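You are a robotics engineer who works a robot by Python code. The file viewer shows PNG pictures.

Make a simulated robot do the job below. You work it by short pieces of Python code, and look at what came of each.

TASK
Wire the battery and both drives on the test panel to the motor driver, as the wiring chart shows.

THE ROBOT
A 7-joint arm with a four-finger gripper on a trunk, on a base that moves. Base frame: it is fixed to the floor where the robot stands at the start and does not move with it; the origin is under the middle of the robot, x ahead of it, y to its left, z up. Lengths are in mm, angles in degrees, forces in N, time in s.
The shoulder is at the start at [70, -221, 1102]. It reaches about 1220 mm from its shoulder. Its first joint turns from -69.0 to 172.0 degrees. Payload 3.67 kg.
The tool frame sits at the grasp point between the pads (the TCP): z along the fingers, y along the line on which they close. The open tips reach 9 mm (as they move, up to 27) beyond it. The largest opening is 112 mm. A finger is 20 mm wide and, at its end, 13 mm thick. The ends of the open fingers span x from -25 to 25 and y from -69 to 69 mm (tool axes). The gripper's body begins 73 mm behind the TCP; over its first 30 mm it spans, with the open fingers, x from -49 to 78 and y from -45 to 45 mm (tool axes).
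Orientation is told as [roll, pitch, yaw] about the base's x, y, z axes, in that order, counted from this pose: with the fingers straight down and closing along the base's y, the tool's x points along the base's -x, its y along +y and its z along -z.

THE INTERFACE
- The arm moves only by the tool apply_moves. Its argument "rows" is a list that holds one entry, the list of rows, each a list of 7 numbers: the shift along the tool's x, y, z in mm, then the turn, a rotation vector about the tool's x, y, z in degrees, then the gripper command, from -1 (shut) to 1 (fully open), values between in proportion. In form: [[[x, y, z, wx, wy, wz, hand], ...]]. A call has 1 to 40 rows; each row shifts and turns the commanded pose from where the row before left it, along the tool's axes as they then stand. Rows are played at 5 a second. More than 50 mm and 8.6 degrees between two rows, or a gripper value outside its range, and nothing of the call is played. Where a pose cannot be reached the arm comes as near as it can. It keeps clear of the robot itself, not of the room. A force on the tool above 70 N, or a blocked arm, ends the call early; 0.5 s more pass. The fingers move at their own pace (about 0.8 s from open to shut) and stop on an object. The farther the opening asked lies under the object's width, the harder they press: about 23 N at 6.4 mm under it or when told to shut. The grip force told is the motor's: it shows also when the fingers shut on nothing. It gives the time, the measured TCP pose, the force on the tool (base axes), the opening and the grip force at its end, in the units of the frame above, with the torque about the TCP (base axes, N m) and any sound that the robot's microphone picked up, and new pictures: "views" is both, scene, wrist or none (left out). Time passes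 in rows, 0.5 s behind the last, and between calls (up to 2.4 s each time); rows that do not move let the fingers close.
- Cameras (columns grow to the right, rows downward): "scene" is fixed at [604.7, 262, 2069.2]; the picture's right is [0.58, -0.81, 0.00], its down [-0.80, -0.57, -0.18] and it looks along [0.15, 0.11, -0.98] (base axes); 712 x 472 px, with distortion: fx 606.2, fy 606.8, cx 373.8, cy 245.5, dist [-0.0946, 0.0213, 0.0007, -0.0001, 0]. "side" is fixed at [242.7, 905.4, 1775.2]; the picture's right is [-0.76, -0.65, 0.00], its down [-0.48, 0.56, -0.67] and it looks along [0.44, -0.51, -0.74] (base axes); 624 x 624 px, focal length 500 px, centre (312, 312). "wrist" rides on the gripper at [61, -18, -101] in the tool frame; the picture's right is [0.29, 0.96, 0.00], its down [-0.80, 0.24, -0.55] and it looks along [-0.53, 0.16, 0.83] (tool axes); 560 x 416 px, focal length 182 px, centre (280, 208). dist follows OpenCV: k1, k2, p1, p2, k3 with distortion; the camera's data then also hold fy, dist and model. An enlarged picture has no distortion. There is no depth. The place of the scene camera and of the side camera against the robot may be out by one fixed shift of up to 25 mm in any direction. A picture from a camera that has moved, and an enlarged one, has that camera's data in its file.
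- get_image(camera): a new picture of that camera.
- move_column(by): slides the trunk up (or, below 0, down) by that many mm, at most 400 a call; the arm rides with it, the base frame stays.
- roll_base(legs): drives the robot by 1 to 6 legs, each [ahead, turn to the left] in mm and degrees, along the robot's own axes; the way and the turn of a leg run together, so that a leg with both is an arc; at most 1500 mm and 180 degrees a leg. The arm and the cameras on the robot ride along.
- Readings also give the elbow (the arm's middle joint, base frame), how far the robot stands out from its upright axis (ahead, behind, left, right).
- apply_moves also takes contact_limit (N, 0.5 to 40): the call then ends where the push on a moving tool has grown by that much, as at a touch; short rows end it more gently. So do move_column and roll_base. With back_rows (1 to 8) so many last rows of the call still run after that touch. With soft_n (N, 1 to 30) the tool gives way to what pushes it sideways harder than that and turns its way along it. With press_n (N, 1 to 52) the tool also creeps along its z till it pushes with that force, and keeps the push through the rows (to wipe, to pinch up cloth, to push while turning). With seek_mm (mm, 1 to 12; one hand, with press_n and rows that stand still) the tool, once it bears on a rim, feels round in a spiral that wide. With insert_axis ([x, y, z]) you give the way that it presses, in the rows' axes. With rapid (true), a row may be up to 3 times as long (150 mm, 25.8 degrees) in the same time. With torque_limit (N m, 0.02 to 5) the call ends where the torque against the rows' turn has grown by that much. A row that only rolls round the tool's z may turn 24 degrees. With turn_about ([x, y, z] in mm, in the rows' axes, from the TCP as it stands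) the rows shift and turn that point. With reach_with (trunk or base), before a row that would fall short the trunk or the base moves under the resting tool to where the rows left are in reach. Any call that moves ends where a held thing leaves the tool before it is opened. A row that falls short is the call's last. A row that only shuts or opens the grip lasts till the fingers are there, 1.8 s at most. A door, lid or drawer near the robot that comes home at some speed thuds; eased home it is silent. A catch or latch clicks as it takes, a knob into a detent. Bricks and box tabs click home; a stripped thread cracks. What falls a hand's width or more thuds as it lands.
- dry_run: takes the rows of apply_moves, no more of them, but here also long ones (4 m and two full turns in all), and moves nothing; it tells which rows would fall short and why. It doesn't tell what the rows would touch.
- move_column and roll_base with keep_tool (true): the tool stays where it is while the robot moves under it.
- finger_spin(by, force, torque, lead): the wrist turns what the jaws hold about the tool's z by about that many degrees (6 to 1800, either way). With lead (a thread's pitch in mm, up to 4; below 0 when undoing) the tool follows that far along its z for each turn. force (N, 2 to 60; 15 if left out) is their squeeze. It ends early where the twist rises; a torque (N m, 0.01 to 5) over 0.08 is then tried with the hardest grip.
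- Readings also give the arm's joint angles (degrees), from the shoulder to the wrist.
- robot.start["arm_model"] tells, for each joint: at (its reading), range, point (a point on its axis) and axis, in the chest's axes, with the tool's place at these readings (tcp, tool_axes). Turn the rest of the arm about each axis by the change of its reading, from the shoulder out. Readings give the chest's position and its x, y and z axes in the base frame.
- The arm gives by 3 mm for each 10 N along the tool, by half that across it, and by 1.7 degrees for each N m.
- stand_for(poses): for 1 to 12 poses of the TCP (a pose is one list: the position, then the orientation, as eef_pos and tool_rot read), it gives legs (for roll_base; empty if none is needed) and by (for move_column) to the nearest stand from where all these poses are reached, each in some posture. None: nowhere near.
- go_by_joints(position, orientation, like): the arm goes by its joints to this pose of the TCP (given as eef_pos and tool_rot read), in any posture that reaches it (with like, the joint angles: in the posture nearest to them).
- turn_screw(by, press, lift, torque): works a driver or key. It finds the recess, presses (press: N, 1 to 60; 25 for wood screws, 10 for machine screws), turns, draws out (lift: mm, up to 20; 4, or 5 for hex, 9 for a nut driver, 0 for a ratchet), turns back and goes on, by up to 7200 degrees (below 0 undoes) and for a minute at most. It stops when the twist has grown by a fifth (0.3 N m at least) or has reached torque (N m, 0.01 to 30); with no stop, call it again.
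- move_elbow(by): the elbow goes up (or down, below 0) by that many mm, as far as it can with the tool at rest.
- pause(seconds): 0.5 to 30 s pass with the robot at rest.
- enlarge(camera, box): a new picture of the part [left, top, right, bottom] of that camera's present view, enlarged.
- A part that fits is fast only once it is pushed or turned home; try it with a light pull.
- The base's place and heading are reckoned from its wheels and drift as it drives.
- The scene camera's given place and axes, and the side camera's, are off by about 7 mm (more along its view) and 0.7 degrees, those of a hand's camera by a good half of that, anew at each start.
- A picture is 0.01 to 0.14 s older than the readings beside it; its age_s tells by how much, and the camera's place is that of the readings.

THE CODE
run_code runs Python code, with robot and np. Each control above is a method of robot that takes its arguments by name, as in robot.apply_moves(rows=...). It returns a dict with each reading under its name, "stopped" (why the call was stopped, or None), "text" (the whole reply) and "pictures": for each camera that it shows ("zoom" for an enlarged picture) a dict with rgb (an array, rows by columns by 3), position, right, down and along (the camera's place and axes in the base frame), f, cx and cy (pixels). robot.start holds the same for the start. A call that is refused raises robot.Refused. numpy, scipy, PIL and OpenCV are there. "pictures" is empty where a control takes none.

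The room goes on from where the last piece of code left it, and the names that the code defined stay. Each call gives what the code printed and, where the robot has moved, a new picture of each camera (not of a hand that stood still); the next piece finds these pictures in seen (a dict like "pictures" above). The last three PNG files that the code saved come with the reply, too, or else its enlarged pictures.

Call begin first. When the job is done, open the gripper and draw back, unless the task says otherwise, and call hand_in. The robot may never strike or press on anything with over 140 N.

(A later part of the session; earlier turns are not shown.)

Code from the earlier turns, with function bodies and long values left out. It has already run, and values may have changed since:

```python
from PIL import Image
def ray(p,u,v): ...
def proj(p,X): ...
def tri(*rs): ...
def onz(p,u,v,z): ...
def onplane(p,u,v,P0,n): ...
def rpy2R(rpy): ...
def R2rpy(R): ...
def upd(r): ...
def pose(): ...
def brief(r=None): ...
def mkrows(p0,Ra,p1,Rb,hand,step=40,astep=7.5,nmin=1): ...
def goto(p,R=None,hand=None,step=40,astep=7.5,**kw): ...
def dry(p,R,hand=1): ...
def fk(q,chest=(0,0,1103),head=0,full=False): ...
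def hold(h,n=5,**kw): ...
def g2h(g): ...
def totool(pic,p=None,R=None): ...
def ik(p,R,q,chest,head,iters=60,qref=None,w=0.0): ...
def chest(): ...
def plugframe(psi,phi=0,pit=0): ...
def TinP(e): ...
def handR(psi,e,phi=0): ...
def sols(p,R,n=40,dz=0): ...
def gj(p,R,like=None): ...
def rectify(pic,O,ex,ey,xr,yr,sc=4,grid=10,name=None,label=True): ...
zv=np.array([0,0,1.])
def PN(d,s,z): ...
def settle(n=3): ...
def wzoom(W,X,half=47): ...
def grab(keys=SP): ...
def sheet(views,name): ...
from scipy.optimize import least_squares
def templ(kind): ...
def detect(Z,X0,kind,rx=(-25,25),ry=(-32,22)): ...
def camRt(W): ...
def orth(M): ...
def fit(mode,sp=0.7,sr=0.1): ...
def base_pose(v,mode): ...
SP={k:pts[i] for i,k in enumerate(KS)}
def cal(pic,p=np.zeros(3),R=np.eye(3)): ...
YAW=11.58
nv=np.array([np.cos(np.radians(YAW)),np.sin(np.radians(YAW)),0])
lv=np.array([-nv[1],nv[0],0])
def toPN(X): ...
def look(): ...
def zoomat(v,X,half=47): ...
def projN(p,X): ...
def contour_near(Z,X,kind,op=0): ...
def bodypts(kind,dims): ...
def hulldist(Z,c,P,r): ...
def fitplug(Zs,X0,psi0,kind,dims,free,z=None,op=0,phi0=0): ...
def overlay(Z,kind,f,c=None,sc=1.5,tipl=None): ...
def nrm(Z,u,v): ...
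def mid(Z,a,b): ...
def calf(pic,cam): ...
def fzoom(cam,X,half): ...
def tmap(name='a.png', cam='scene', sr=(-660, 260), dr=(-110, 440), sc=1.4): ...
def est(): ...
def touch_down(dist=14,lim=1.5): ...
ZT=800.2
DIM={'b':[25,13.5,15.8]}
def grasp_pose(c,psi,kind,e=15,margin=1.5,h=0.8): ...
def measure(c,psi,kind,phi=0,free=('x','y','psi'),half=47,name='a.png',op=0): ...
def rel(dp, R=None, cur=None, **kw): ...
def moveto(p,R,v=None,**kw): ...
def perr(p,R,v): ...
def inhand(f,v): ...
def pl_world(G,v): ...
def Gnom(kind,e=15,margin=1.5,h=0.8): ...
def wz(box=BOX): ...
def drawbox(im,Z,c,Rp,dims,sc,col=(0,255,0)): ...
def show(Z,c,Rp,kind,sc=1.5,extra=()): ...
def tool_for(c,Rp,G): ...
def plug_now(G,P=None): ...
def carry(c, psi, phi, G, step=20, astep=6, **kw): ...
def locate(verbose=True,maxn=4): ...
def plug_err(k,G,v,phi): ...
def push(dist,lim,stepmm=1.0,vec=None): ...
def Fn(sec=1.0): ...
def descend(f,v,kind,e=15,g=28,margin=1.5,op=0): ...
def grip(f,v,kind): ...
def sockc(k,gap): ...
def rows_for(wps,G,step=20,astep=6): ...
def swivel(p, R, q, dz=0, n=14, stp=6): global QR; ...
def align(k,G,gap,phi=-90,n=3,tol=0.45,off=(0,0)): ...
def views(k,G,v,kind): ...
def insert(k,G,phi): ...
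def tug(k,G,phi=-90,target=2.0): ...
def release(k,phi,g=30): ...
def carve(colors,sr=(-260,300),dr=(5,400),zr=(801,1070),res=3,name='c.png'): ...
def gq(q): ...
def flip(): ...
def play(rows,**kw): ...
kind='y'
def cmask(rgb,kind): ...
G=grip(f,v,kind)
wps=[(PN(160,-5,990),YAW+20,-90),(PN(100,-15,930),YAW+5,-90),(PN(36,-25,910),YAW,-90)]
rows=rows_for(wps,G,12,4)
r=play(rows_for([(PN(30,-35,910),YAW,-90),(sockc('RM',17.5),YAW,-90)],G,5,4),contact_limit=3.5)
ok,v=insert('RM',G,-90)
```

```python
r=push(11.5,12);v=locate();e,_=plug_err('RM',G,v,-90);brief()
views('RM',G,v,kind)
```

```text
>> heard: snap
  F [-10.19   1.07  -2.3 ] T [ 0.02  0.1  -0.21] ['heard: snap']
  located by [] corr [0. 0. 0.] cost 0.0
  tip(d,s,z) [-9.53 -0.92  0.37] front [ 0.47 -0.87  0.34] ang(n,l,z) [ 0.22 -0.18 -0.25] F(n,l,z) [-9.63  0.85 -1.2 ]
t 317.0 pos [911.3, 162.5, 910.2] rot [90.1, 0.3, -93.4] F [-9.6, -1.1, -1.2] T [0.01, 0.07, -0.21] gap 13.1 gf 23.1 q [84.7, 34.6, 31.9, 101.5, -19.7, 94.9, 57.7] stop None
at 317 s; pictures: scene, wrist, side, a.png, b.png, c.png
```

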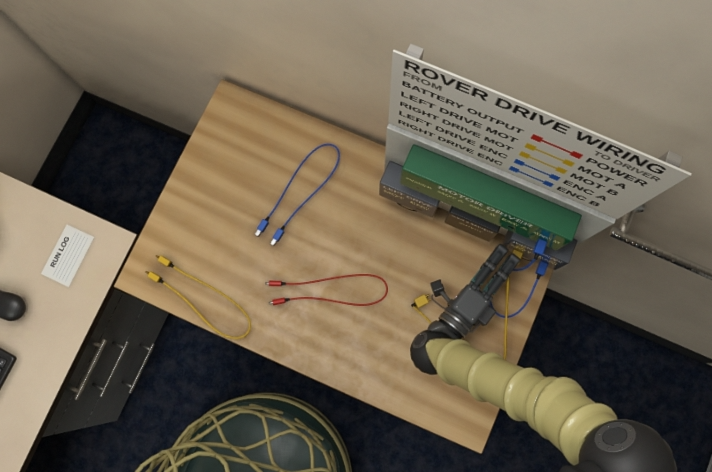

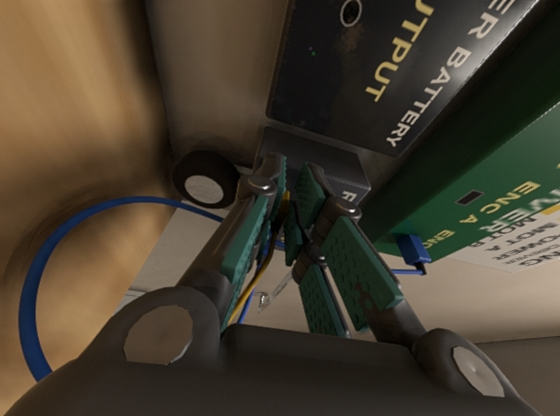

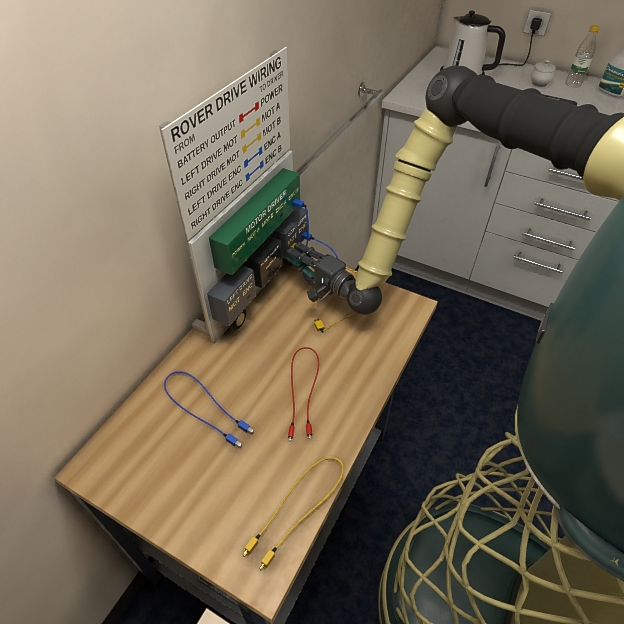

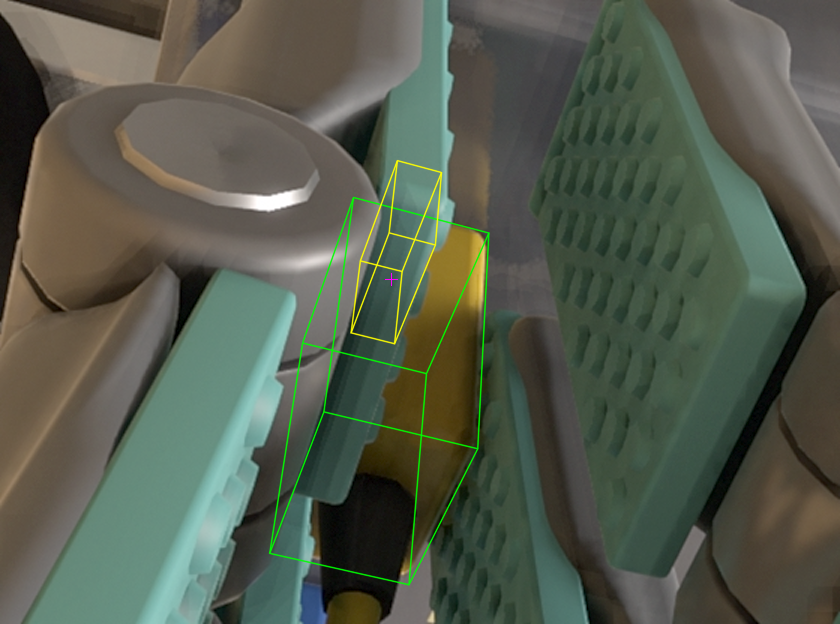

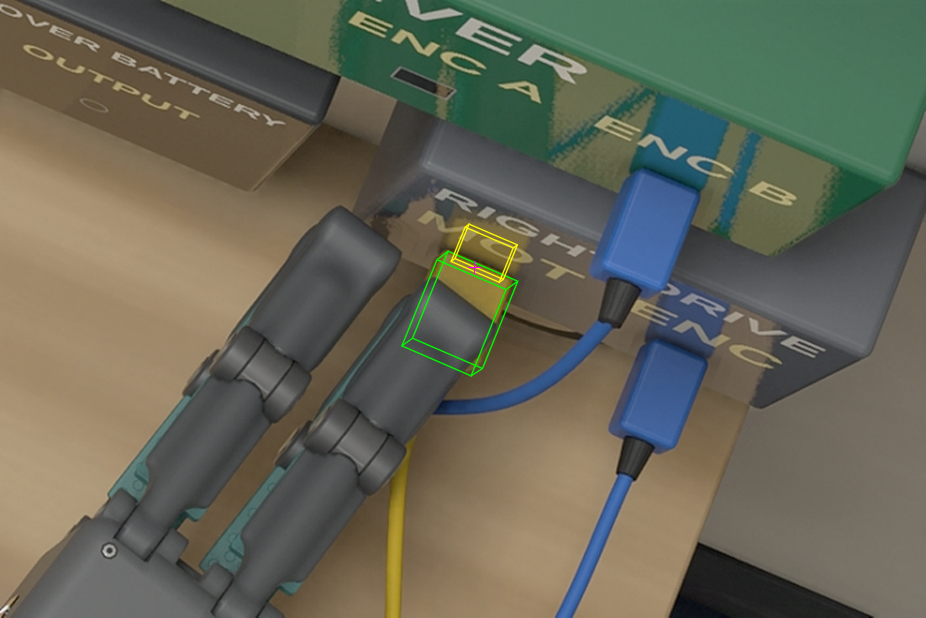

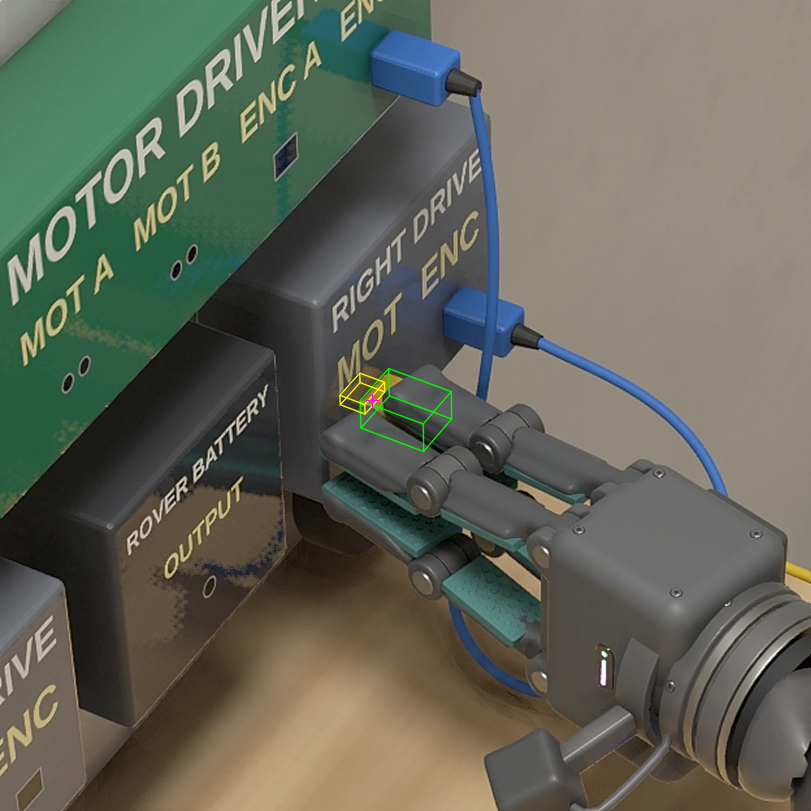

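```python
tug('RM',G,-90);release('RM',-90,28)
rel(-nv*20+lv*50,step=12,contact_limit=6)
rel(-nv*30+zv*130,step=15,contact_limit=8);brief()
r=goto(PN(170,-60,1130),handR(YAW+15,20,-30),step=25,astep=6);brief()
r=goto(PN(200,-280,1130),handR(YAW+10,20,0),step=25,astep=6);brief()
tmap('a.png')
Image.fromarray(fzoom('side',PN(120,-50,900),95)['rgb']).save('b.png')
Zs=fzoom('scene',SP['RM']-nv*15,60);Image.fromarray(show(Zs,sockc('RM',0),plugframe(YAW,-90),'y',1.2)).save('c.png')
```

```text
F0 [-10.28   0.17  -0.7 ]
  F [-5.49  0.61 -2.3 ]
  F [-1.96 -0.11 -1.2 ]
  F [ 0.33 -1.39 -1.8 ]
  F [ 2.31 -0.68 -2.5 ]
  tip(d,s,z) [-9.91 -1.1   0.39] front [ 0.09 -1.11  0.36] ang(n,l,z) [ 0.22 -0.14  0.05] F(n,l,z) [ 2.67  0.07 -1.9 ]
t 337.2 pos [813.6, 215.5, 1040.0] rot [90.0, 0.2, -93.2] F [-0.3, -0.2, 0.3] T [0.0, 0.0, -0.01] gap 27.9 gf 0.1 q [94.4, 36.5, 32.8, 123.9, -16.9, 107.1, 48.2] stop None
t 339.9 pos [772.7, 157.8, 1130.0] rot [59.9, 54.3, -99.1] F [-0.4, 0.2, -0.3] T [0.02, -0.02, 0.0] gap 27.9 gf 0.1 q [108.3, 69.8, 37.2, 139.5, -18.4, 62.9, 80.5] stop None
t 342.2 pos [788.8, -60.1, 1129.4] rot [-0.8, 70.1, -159.1] F [-0.2, 0.4, -0.6] T [-0.01, 0.01, 0.02] gap 27.9 gf 0.1 q [110.8, 104.7, 47.4, 128.1, 3.6, 17.3, 73.3] stop None
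at 342 s; pictures: scene, wrist, side, a.png, b.png, c.png
```

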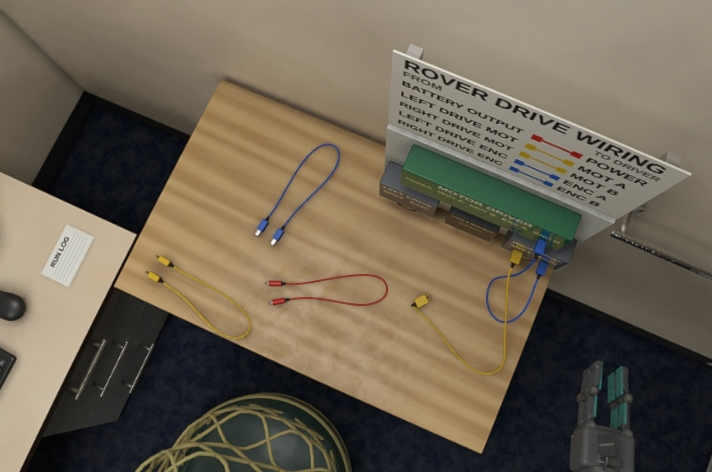

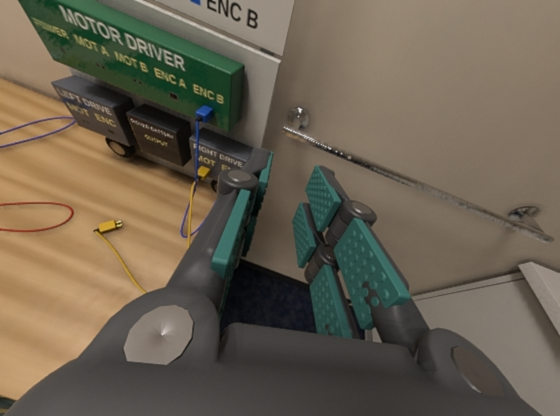

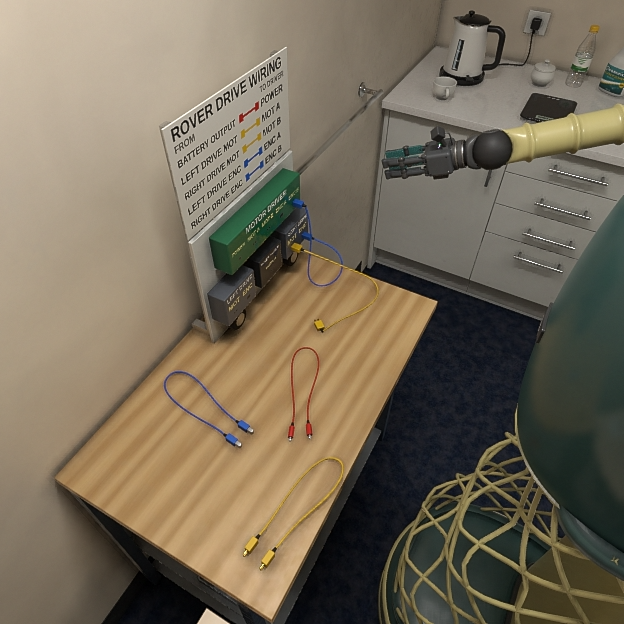

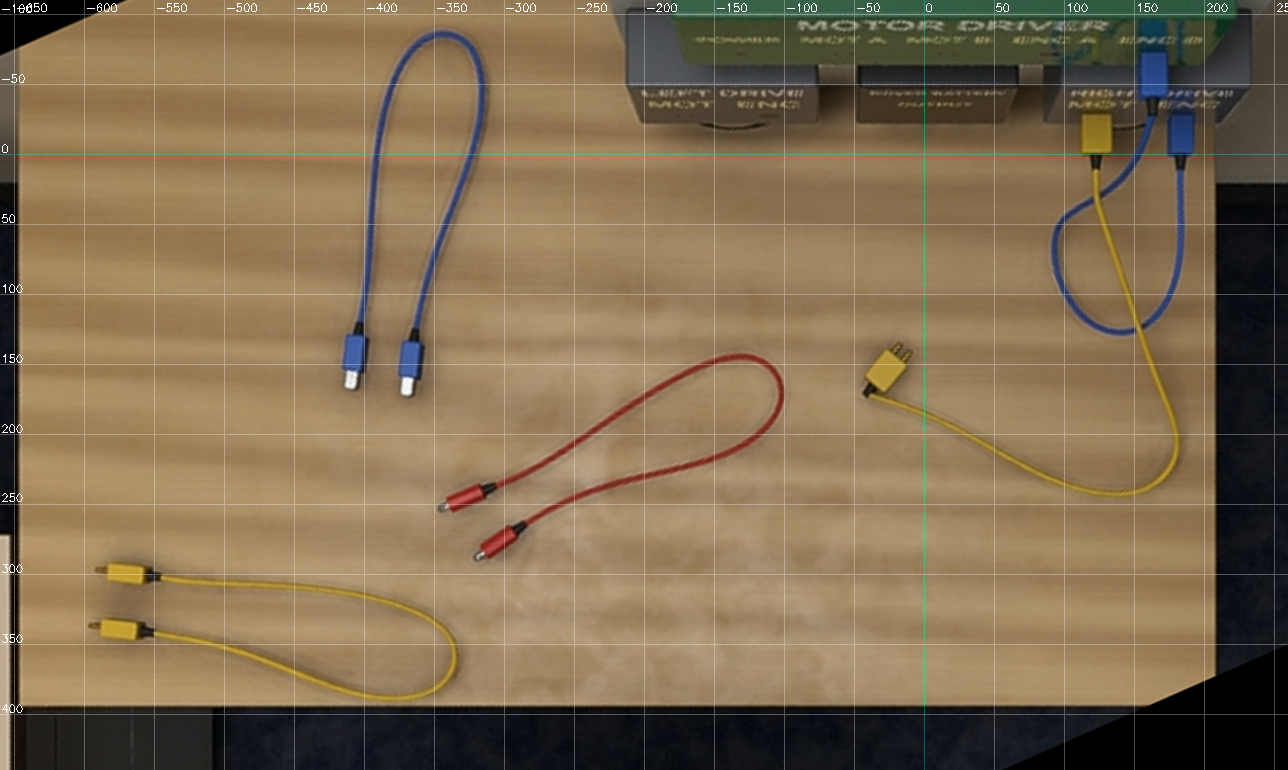

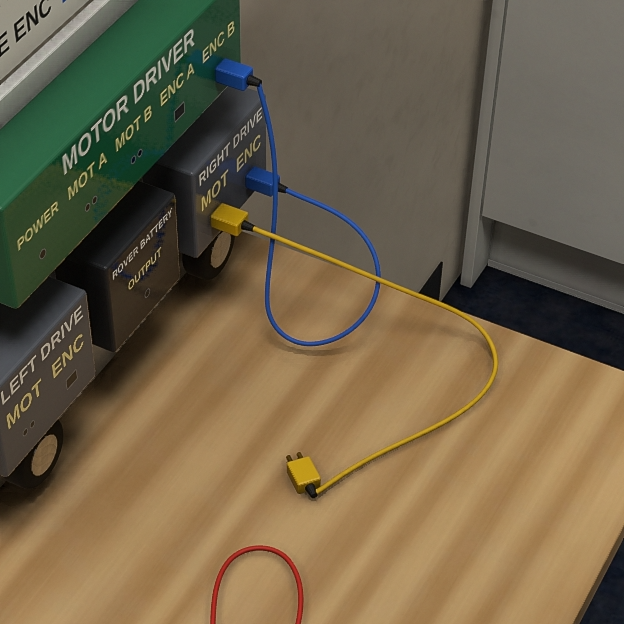

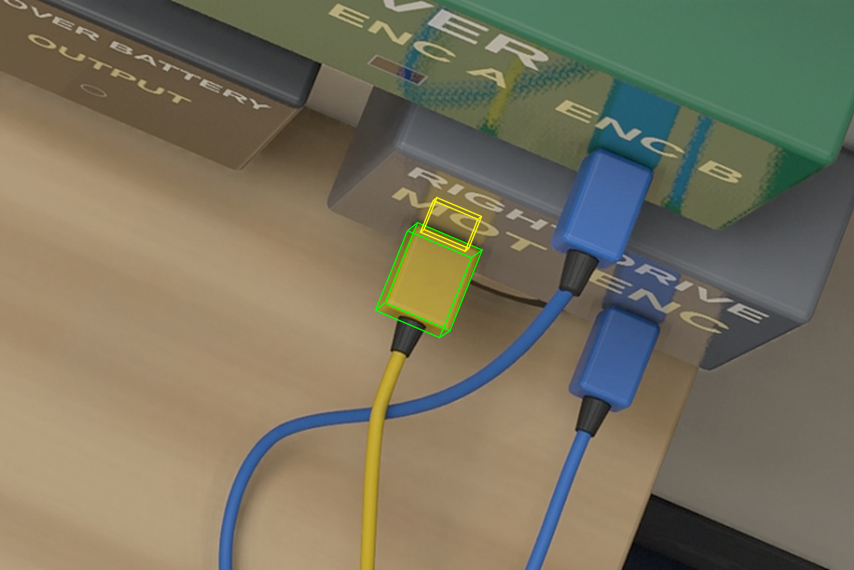

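```python
kind='yf';c=PN(153,28,ZT+6.2);psi=YAW-35
p,R=grasp_pose(c,psi,kind)
for dz in(0,-100,-200):
    print(dz)
    for m,q,el in sols(p,R,24,dz)[:4]: print('  ',round(m),q.round(),toPN(el).round())
r=goto(PN(170,-20,1050),handR(YAW-10,30,0),hand=g2h(44),step=25,astep=6);brief()
print(dry(p+[0,0,50],R)['text']);print(dry(p,R)['text'])
```

```text
0
   21 [ 10.  29. 126. 107. -50.  89.  91.] [ 639. -216.  936.]
   19 [ 19.  34. 114. 107. 137. -96. -82.] [ 581. -249.  972.]
   12 [  86.    3.   20.  107. -146. -103.   -5.] [ 222.    0. 1325.]
   10 [  37.   37.   91.  107.  150. -105.  -69.] [ 477. -273. 1046.]
-100
   14 [ 101.   -9.   12.  117. -133.  -94.    5.] [ 228.  102. 1352.]
   2 [ 102.  -21.    4.  117. -127.  -84.   13.] [ 255.  197. 1361.]
   2 [  48.   40.   86.  117.  158. -113.  -71.] [ 432. -296. 1008.]
   0 [ 102.  -23.    3.  117. -126.  -82.   15.] [ 263.  216. 1361.]
-200
   14 [ 17.  31. 130. 126. -43. 101.  73.] [ 586. -234.  761.]
   13 [  18.   33.  128.  126.  138. -102. -106.] [ 576. -243.  770.]
   13 [ 19.  33. 128. 126. -41. 102.  75.] [ 574. -244.  772.]
   12 [ 13.  28. 135. 126. -45.  97.  69.] [ 612. -209.  740.]
t 344.9 pos [766.4, 201.0, 1047.7] rot [0.2, 59.9, -178.6] F [-0.1, -0.2, -0.5] T [0.01, 0.03, -0.05] gap 44.0 gf 0.0 q [100.0, 52.0, 41.8, 135.7, 3.0, 81.5, 121.7] stop None
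every row is in reach
every row is in reach
at 345 s; pictures: scene, wrist, side
```

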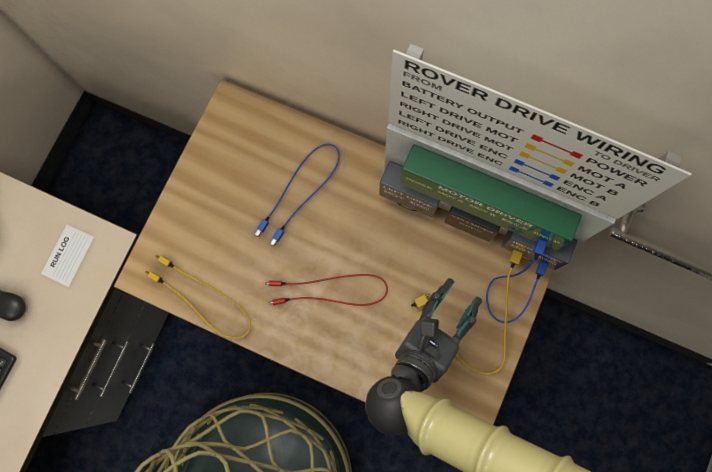

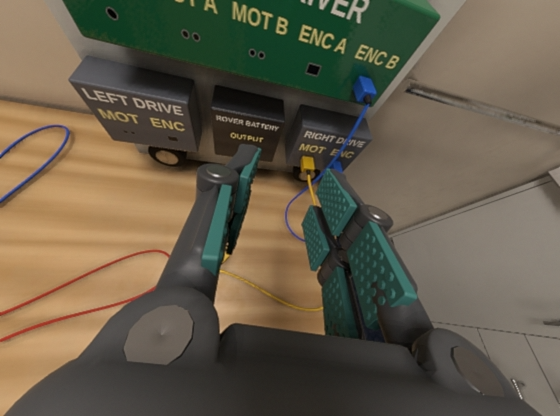

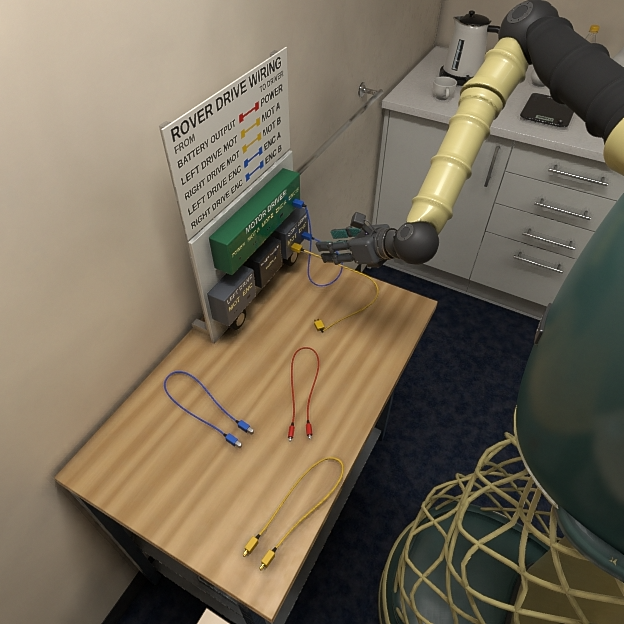

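```python
r=upd(robot.move_elbow(by=-220));brief();print(toPN(r['elbow']))
r=goto(p+[0,0,45],R,step=20,astep=4);brief();print(toPN(r['elbow']))
f,v=measure(c,psi,kind)
f2,_=fitplug([zoomat(v,c)],f[:3],f[3],kind,DIM[kind],['x','y','z','psi','phi','pit']);print(f2)
```

```text
t 348.0 pos [766.5, 200.5, 1048.0] rot [0.0, 60.0, -178.7] F [-0.4, -0.2, -0.4] T [-0.01, 0.0, -0.02] gap 44.0 gf 0.1 q [95.0, 57.3, 51.7, 137.4, 4.5, 81.6, 113.4] stop None
[ 434.8  -411.83 1374.5 ]
t 351.3 pos [752.4, 257.9, 879.0] rot [-0.1, 74.6, 156.5] F [-0.3, 0.5, 0.0] T [0.01, -0.02, -0.01] gap 44.0 gf 0.0 q [61.9, 36.1, 65.6, 114.4, -9.4, 115.1, 126.3] stop None
[ 359.45 -265.28 1155.7 ]
plug [766.07 247.   806.4   14.19   0.     0.  ] err 4.27
[737.   264.83 870.48  14.61   4.84 -11.67  25.    19.4   12.4 ]
at 352 s; pictures: scene, wrist, side, a.png
```

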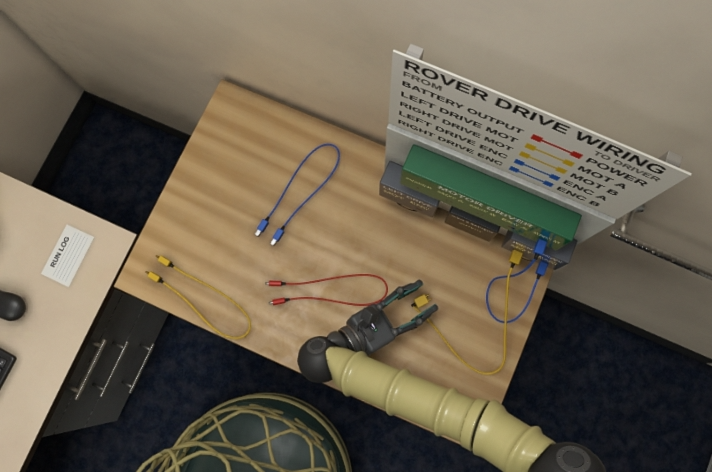

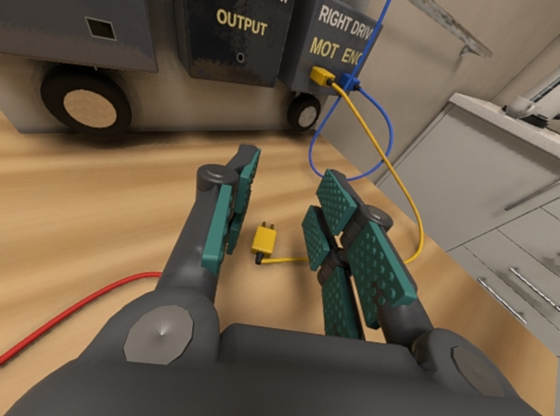

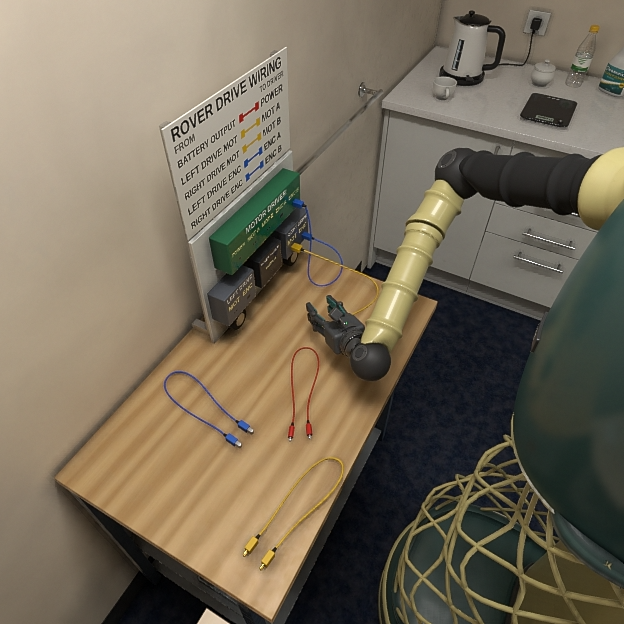

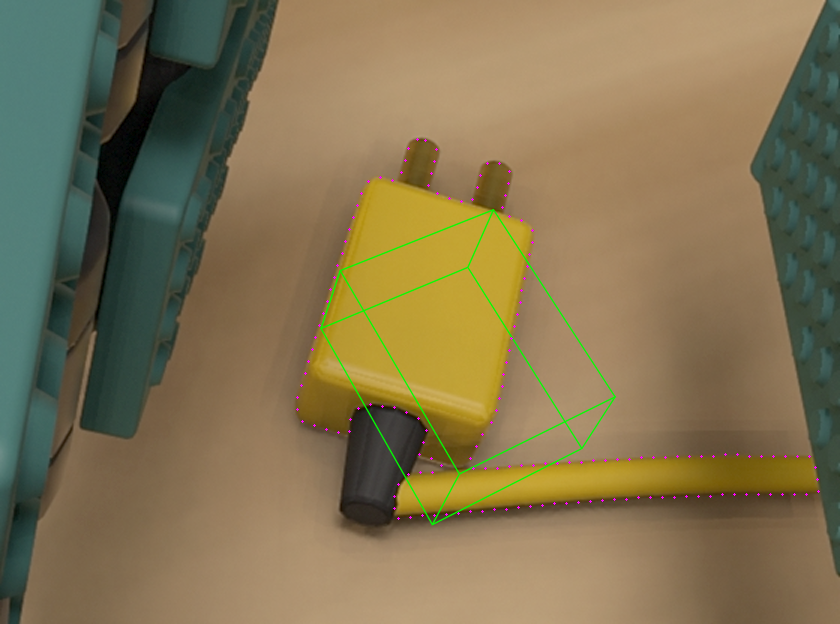

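```python
def fitplug(Zs,X0,psi0,kind,dims,free,z=None,op=0,phi0=0,gate=4.0):
    cs=[contour_near(Z,X0,kind,op) for Z in Zs]
    full=np.r_[X0,psi0,phi0,0,dims].astype(float)
    idx=[['x','y','z','psi','phi','pit','L','W','H'].index(f) for f in free]
    def dist(x,cs):
        f=full.copy();f[idx]=x;P,r=bodypts(kind,f[6:9]);P=P@plugframe(f[3],f[4],f[5]).T+f[:3]
        return [hulldist(Z,c,P,r) if c is not None else np.zeros(0) for Z,c in zip(Zs,cs)]
    x=full[idx]
    for g,loss,fs in((gate,'soft_l1',0.5),(2.0,'cauchy',0.3),(1.2,'cauchy',0.15)):
        c2=[None if c is None else c[np.abs(d)<g] for c,d in zip(cs,dist(x,cs))]
        s=least_squares(lambda x:np.concatenate(dist(x,c2)),x,loss=loss,f_scale=fs);x=s.x
    full[idx]=x
    return full,np.median(np.abs(s.fun))
r=upd(robot.move_elbow(by=-110));brief();print(toPN(r['elbow']))
f,v=measure(c,psi-3,kind)
```

```text
t 353.5 pos [752.4, 257.8, 879.0] rot [0.1, 74.6, 156.6] F [-0.7, 0.4, 0.8] T [0.02, 0.04, 0.04] gap 44.0 gf 0.0 q [39.0, 39.4, 93.3, 114.3, -28.2, 108.7, 106.1] stop None
[ 469.79 -291.15 1047.4 ]
plug [771.6  250.19 806.4  -28.39   0.     0.  ] err 0.13
at 354 s; pictures: scene, wrist, side, a.png
```

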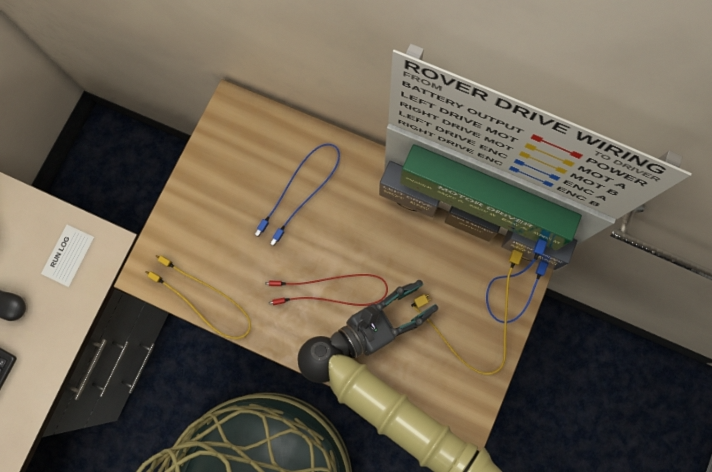

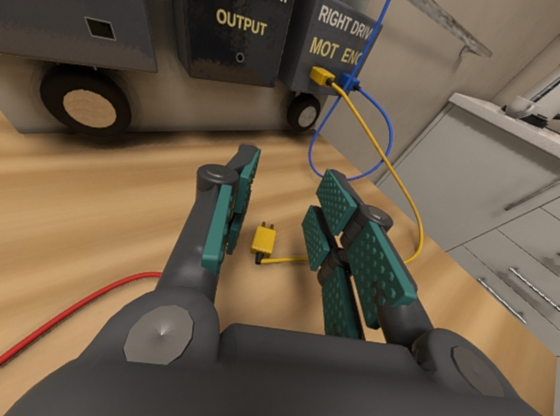

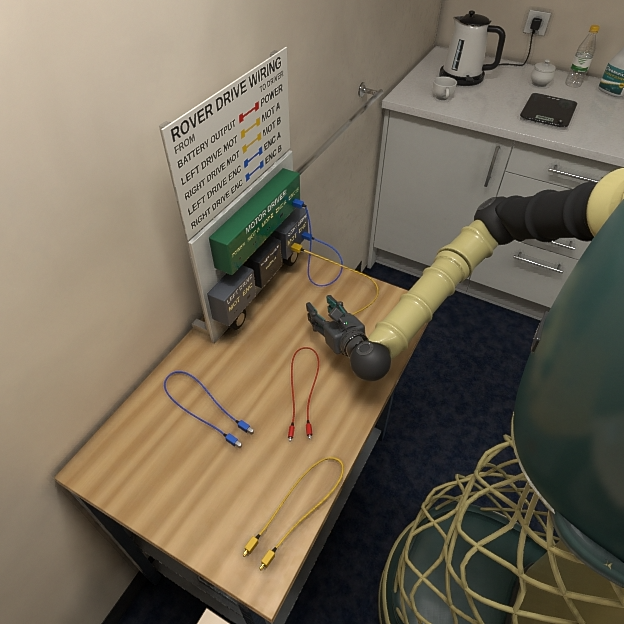

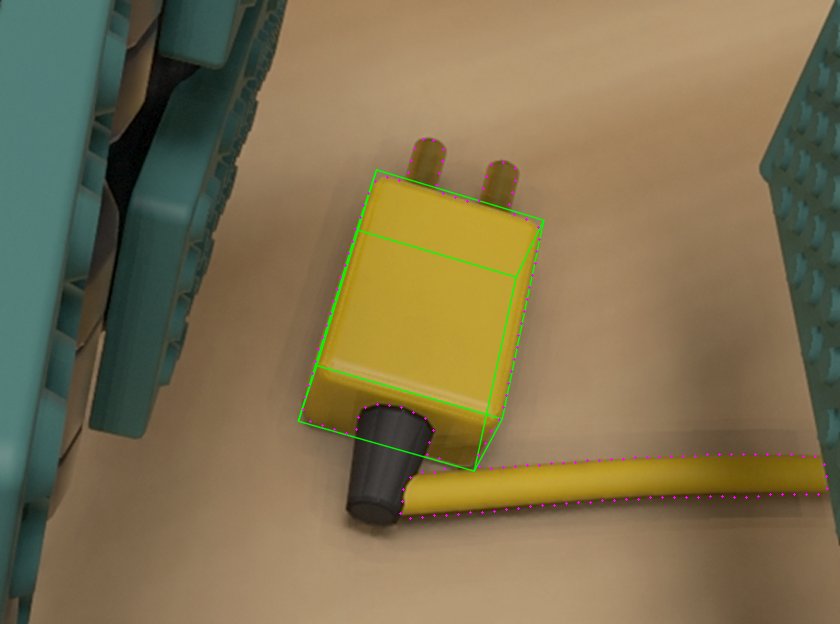

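```python
p,R=grasp_pose(f[:3],f[3],kind,26,-14,1.0)
r=moveto(p+[0,0,20],R,v,step=10,astep=4,hand=g2h(32));brief()
f,v=measure(f[:3],f[3],kind)
p,R=grasp_pose(f[:3],f[3],kind,26,-14,1.0)
r=moveto(p,R,v,step=3,contact_limit=3);brief()
f,v=measure(f[:3],f[3],kind);print(perr(p,R,v))
G=grip(f,v,kind)
r=play(rows_for([(f[:3]+[0,0,12],f[3],0),(PN(150,50,ZT+18),YAW+22,0),(PN(145,52,ZT+10),YAW+22,0)],G,6,4));brief()
v=look();c,Rp=plug_now(G,v['P']);print(toPN(c))
r=rel([0,0,ZT+6.6-c[2]],step=1,contact_limit=2.5)
hold(g2h(36),3);rel([0,0,35],step=8)
c[2]=ZT+6.2
f,v=measure(c,YAW+22,kind,name='b.png')
```

```text
t 355.8 pos [763.9, 254.3, 855.6] rot [-0.1, 64.2, 151.4] F [0.3, -0.5, 0.2] T [-0.02, -0.01, -0.02] gap 32.4 gf 0.0 q [37.4, 38.3, 98.6, 111.8, -17.0, 106.9, 107.8] stop None
plug [771.6  249.38 806.4  -28.85   0.     0.  ] err 0.15
t 358.1 pos [764.6, 253.2, 836.7] rot [-0.1, 64.2, 151.1] F [0.0, 0.6, -0.3] T [0.01, -0.03, 0.03] gap 32.4 gf 0.0 q [36.7, 37.8, 98.1, 109.7, -17.4, 105.9, 109.2] stop None
plug [771.31 249.51 806.4  -28.7    0.     0.  ] err 0.14
(array([-0.  ,  0.7 , -0.55]), array([ 0.02,  0.12, -0.01]))
t 360.6 pos [764.3, 253.0, 834.8] rot [-0.1, 64.0, 150.9] F [0.6, 0.0, 0.1] T [0.0, 0.02, -0.01] gap 20.1 gf 22.8 q [36.7, 37.9, 98.1, 109.8, -17.4, 105.9, 109.2] stop None
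t 365.4 pos [769.8, 271.2, 840.0] rot [0.6, 64.3, -145.7] F [-0.2, 0.8, 0.1] T [-0.01, 0.01, 0.02] gap 20.1 gf 22.7 q [47.0, 57.6, 83.9, 114.8, -31.8, 41.2, 100.3] stop None
[143.91  51.73 810.83]
plug [776.04 275.09 806.4   32.65   0.     0.  ] err 0.11
at 370 s; pictures: scene, wrist, side, a.png, b.png
```

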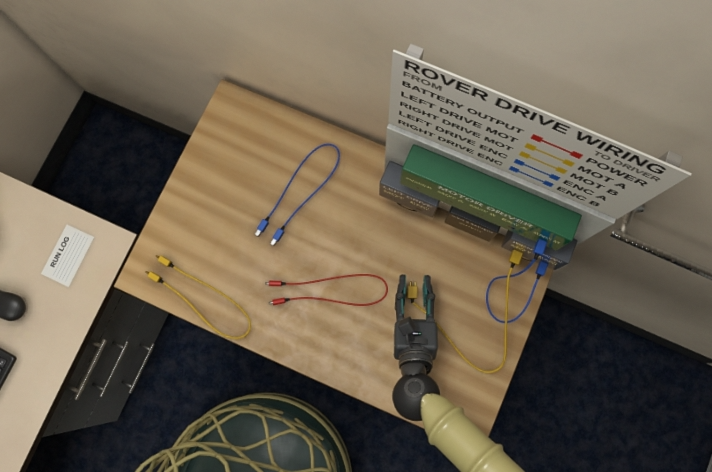

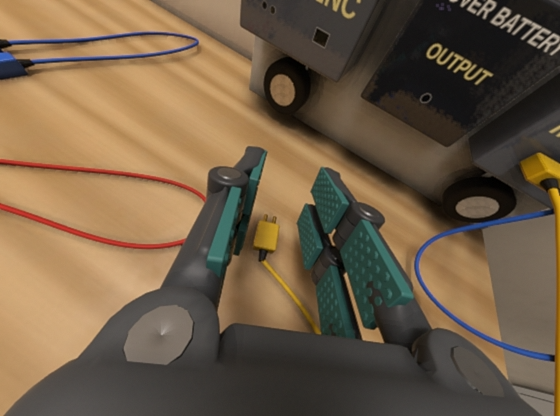

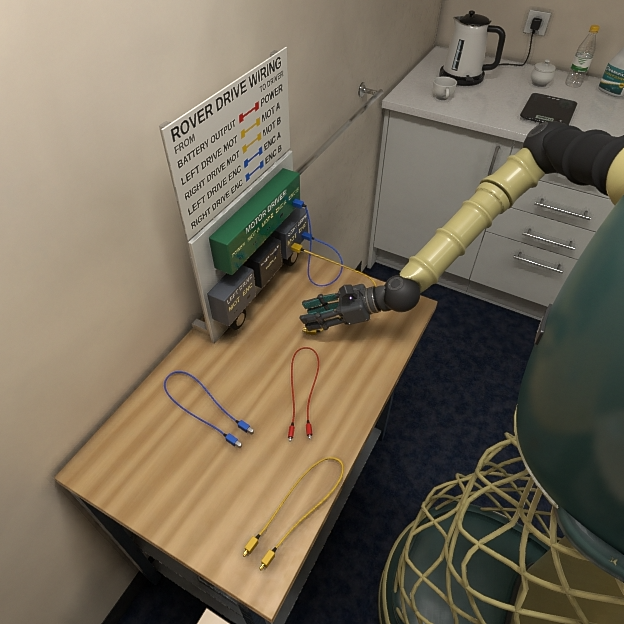

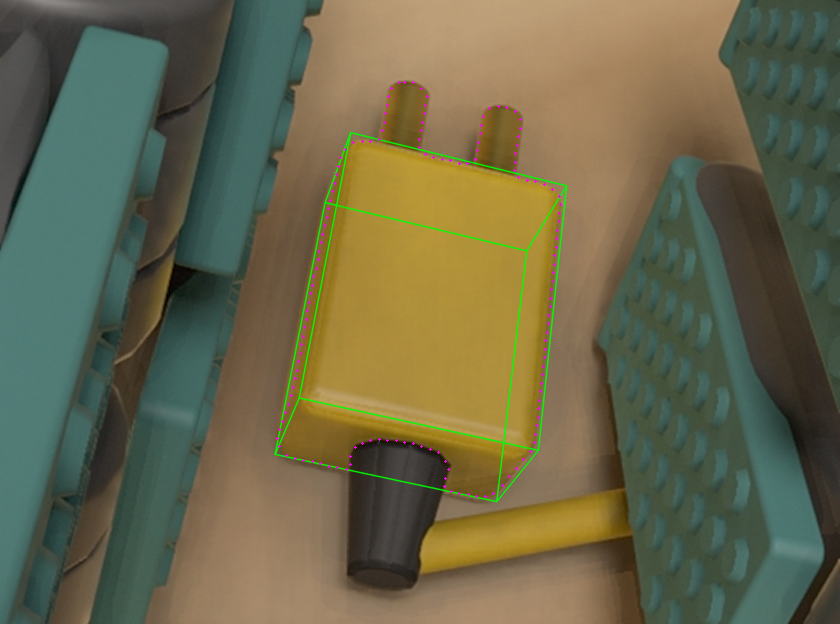

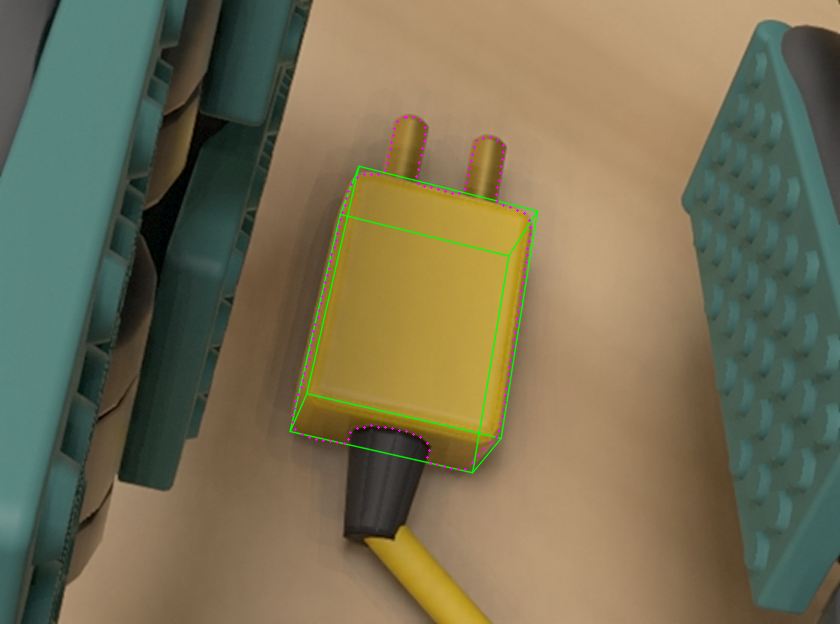

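```python
p,R=grasp_pose(f[:3],f[3],kind)
r=moveto(p+[0,0,20],R,v,step=10,astep=4,hand=g2h(32));brief()
f,v=measure(f[:3],f[3],kind)
f,v=descend(f,v,kind,g=32)
G=grip(f,v,kind);print(G[0])
r=rel([0,0,40],step=8);brief()
Image.fromarray(show(wz(),*G,kind,1.2)).save('b.png')
wps=[(PN(130,30,940),YAW+10,0),(PN(90,5,1040),YAW,0),(sockc('MOTB',32),YAW,0)]
rows=rows_for(wps,G,12,4);print(len(rows),robot.dry_run(rows=[rows])['text'])
```

```text
t 371.4 pos [759.0, 263.4, 853.8] rot [0.7, 74.5, -146.5] F [0.2, 0.2, -0.1] T [0.02, 0.04, 0.0] gap 31.9 gf 0.1 q [39.6, 57.8, 88.1, 113.6, -51.6, 44.5, 112.7] stop None
plug [776.49 275.16 806.4   32.71   0.     0.  ] err 0.19
plug [776.55 275.68 806.4   32.72   0.     0.  ] err 0.11
  err [ 0.61 -0.69 -3.48] [0.02 0.2  0.02] [0.7, -0.4, 0.4]
plug [776.33 275.24 806.4   32.62   0.     0.  ] err 0.15
  err [ 0.12 -0.13 -0.8 ] [-0.42 -0.1  -0.11] [-1.3, -0.3, -0.5]
plug [776.17 275.33 806.4   32.72   0.     0.  ] err 0.15
  err [-0.07  0.21 -0.59] [-0.05  0.11 -0.  ] [-0.9, -0.1, 0.4]
  final err [-0.07  0.21 -0.59] [-0.05  0.11 -0.  ]
t 378.0 pos [758.7, 264.4, 832.4] rot [0.1, 75.2, -147.3] F [0.2, 0.1, 1.4] T [0.02, 0.0, 0.0] gap 19.8 gf 23.2 q [38.5, 56.6, 87.8, 111.1, -54.9, 44.7, 115.6] stop None
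[-19.89   0.    26.94]
t 379.4 pos [759.0, 263.5, 872.5] rot [0.0, 75.1, -147.2] F [0.1, -1.2, -0.1] T [0.0, -0.04, 0.0] gap 19.8 gf 22.6 q [41.1, 58.9, 87.4, 115.6, -50.5, 45.1, 112.1] stop None
23 every row is in reach
at 379 s; pictures: scene, wrist, side, a.png, b.png
```

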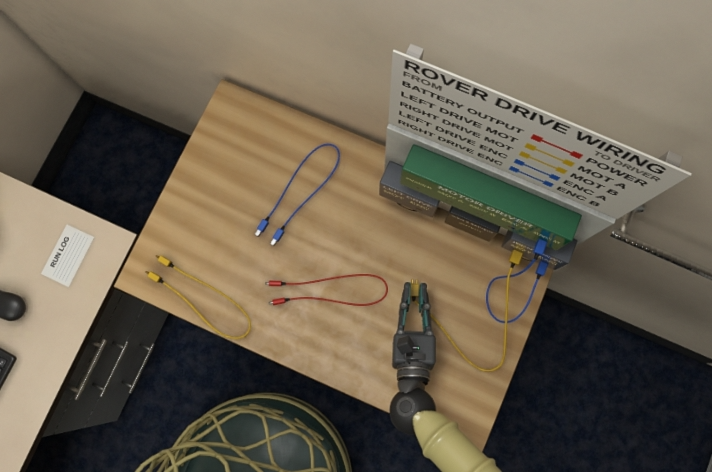

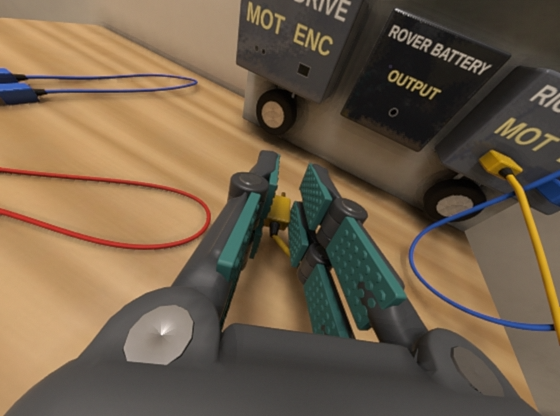

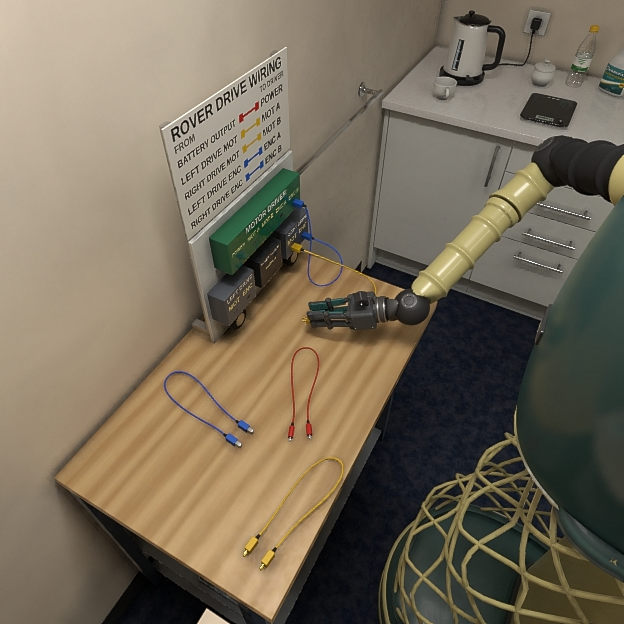

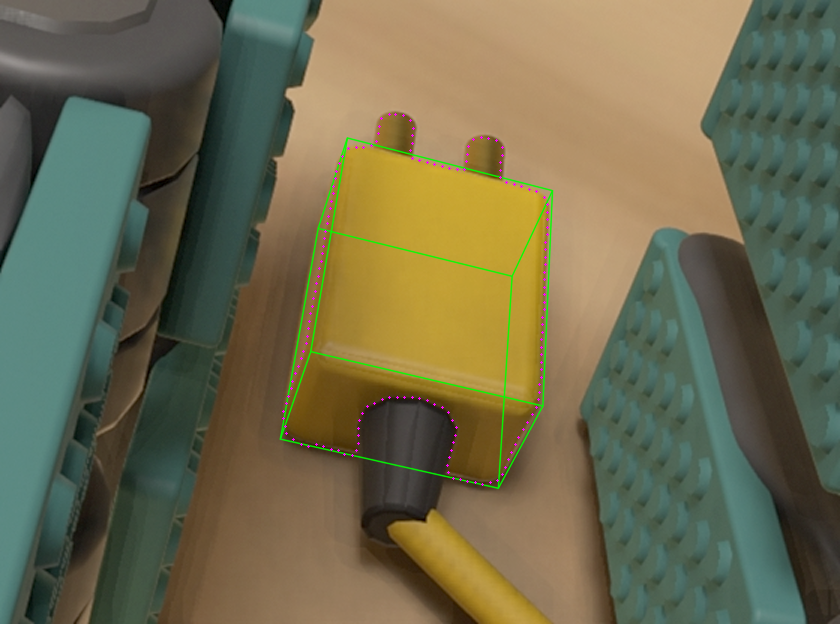

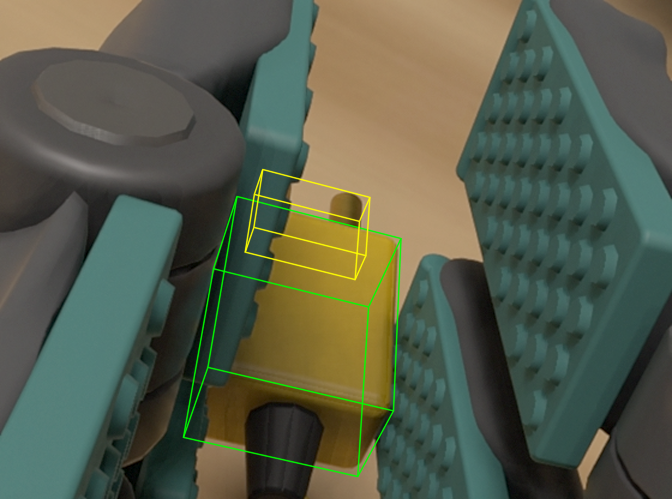

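```python
_grip=grip
def grip(f,v,kind):
    G=_grip(f,v,kind);G[0][1]=-0.4;return G
G[0][1]=-0.4
r=play(rows);brief()
v=align('MOTB',G,13.5,0);brief()
views('MOTB',G,v,kind)
```

```text
t 384.5 pos [863.7, 239.6, 1071.7] rot [0.2, 75.0, -168.3] F [-0.2, -0.1, -0.5] T [-0.02, 0.02, 0.01] gap 19.8 gf 22.7 q [54.5, 59.6, 96.7, 125.1, -16.4, 65.0, 93.4] stop None
  tip(d,s,z) [22.36  0.14 -0.84] front [32.36  0.16 -0.83] ang(n,l,z) [-0.05  0.03 -0.1 ] F(n,l,z) [ 0.77  0.25 -0.5 ]
  tip(d,s,z) [ 2.11  0.11 -0.43] front [12.11  0.12 -0.42] ang(n,l,z) [-0.06  0.07 -0.1 ] F(n,l,z) [ 0.24  0.16 -1.1 ]
t 386.8 pos [882.4, 243.9, 1071.8] rot [0.2, 75.0, -168.3] F [0.2, 0.2, -1.1] T [0.0, -0.01, -0.01] gap 19.8 gf 22.7 q [55.6, 58.5, 96.7, 122.7, -15.3, 63.7, 93.1] stop None
at 387 s; pictures: scene, wrist, side, a.png, b.png, c.png
```

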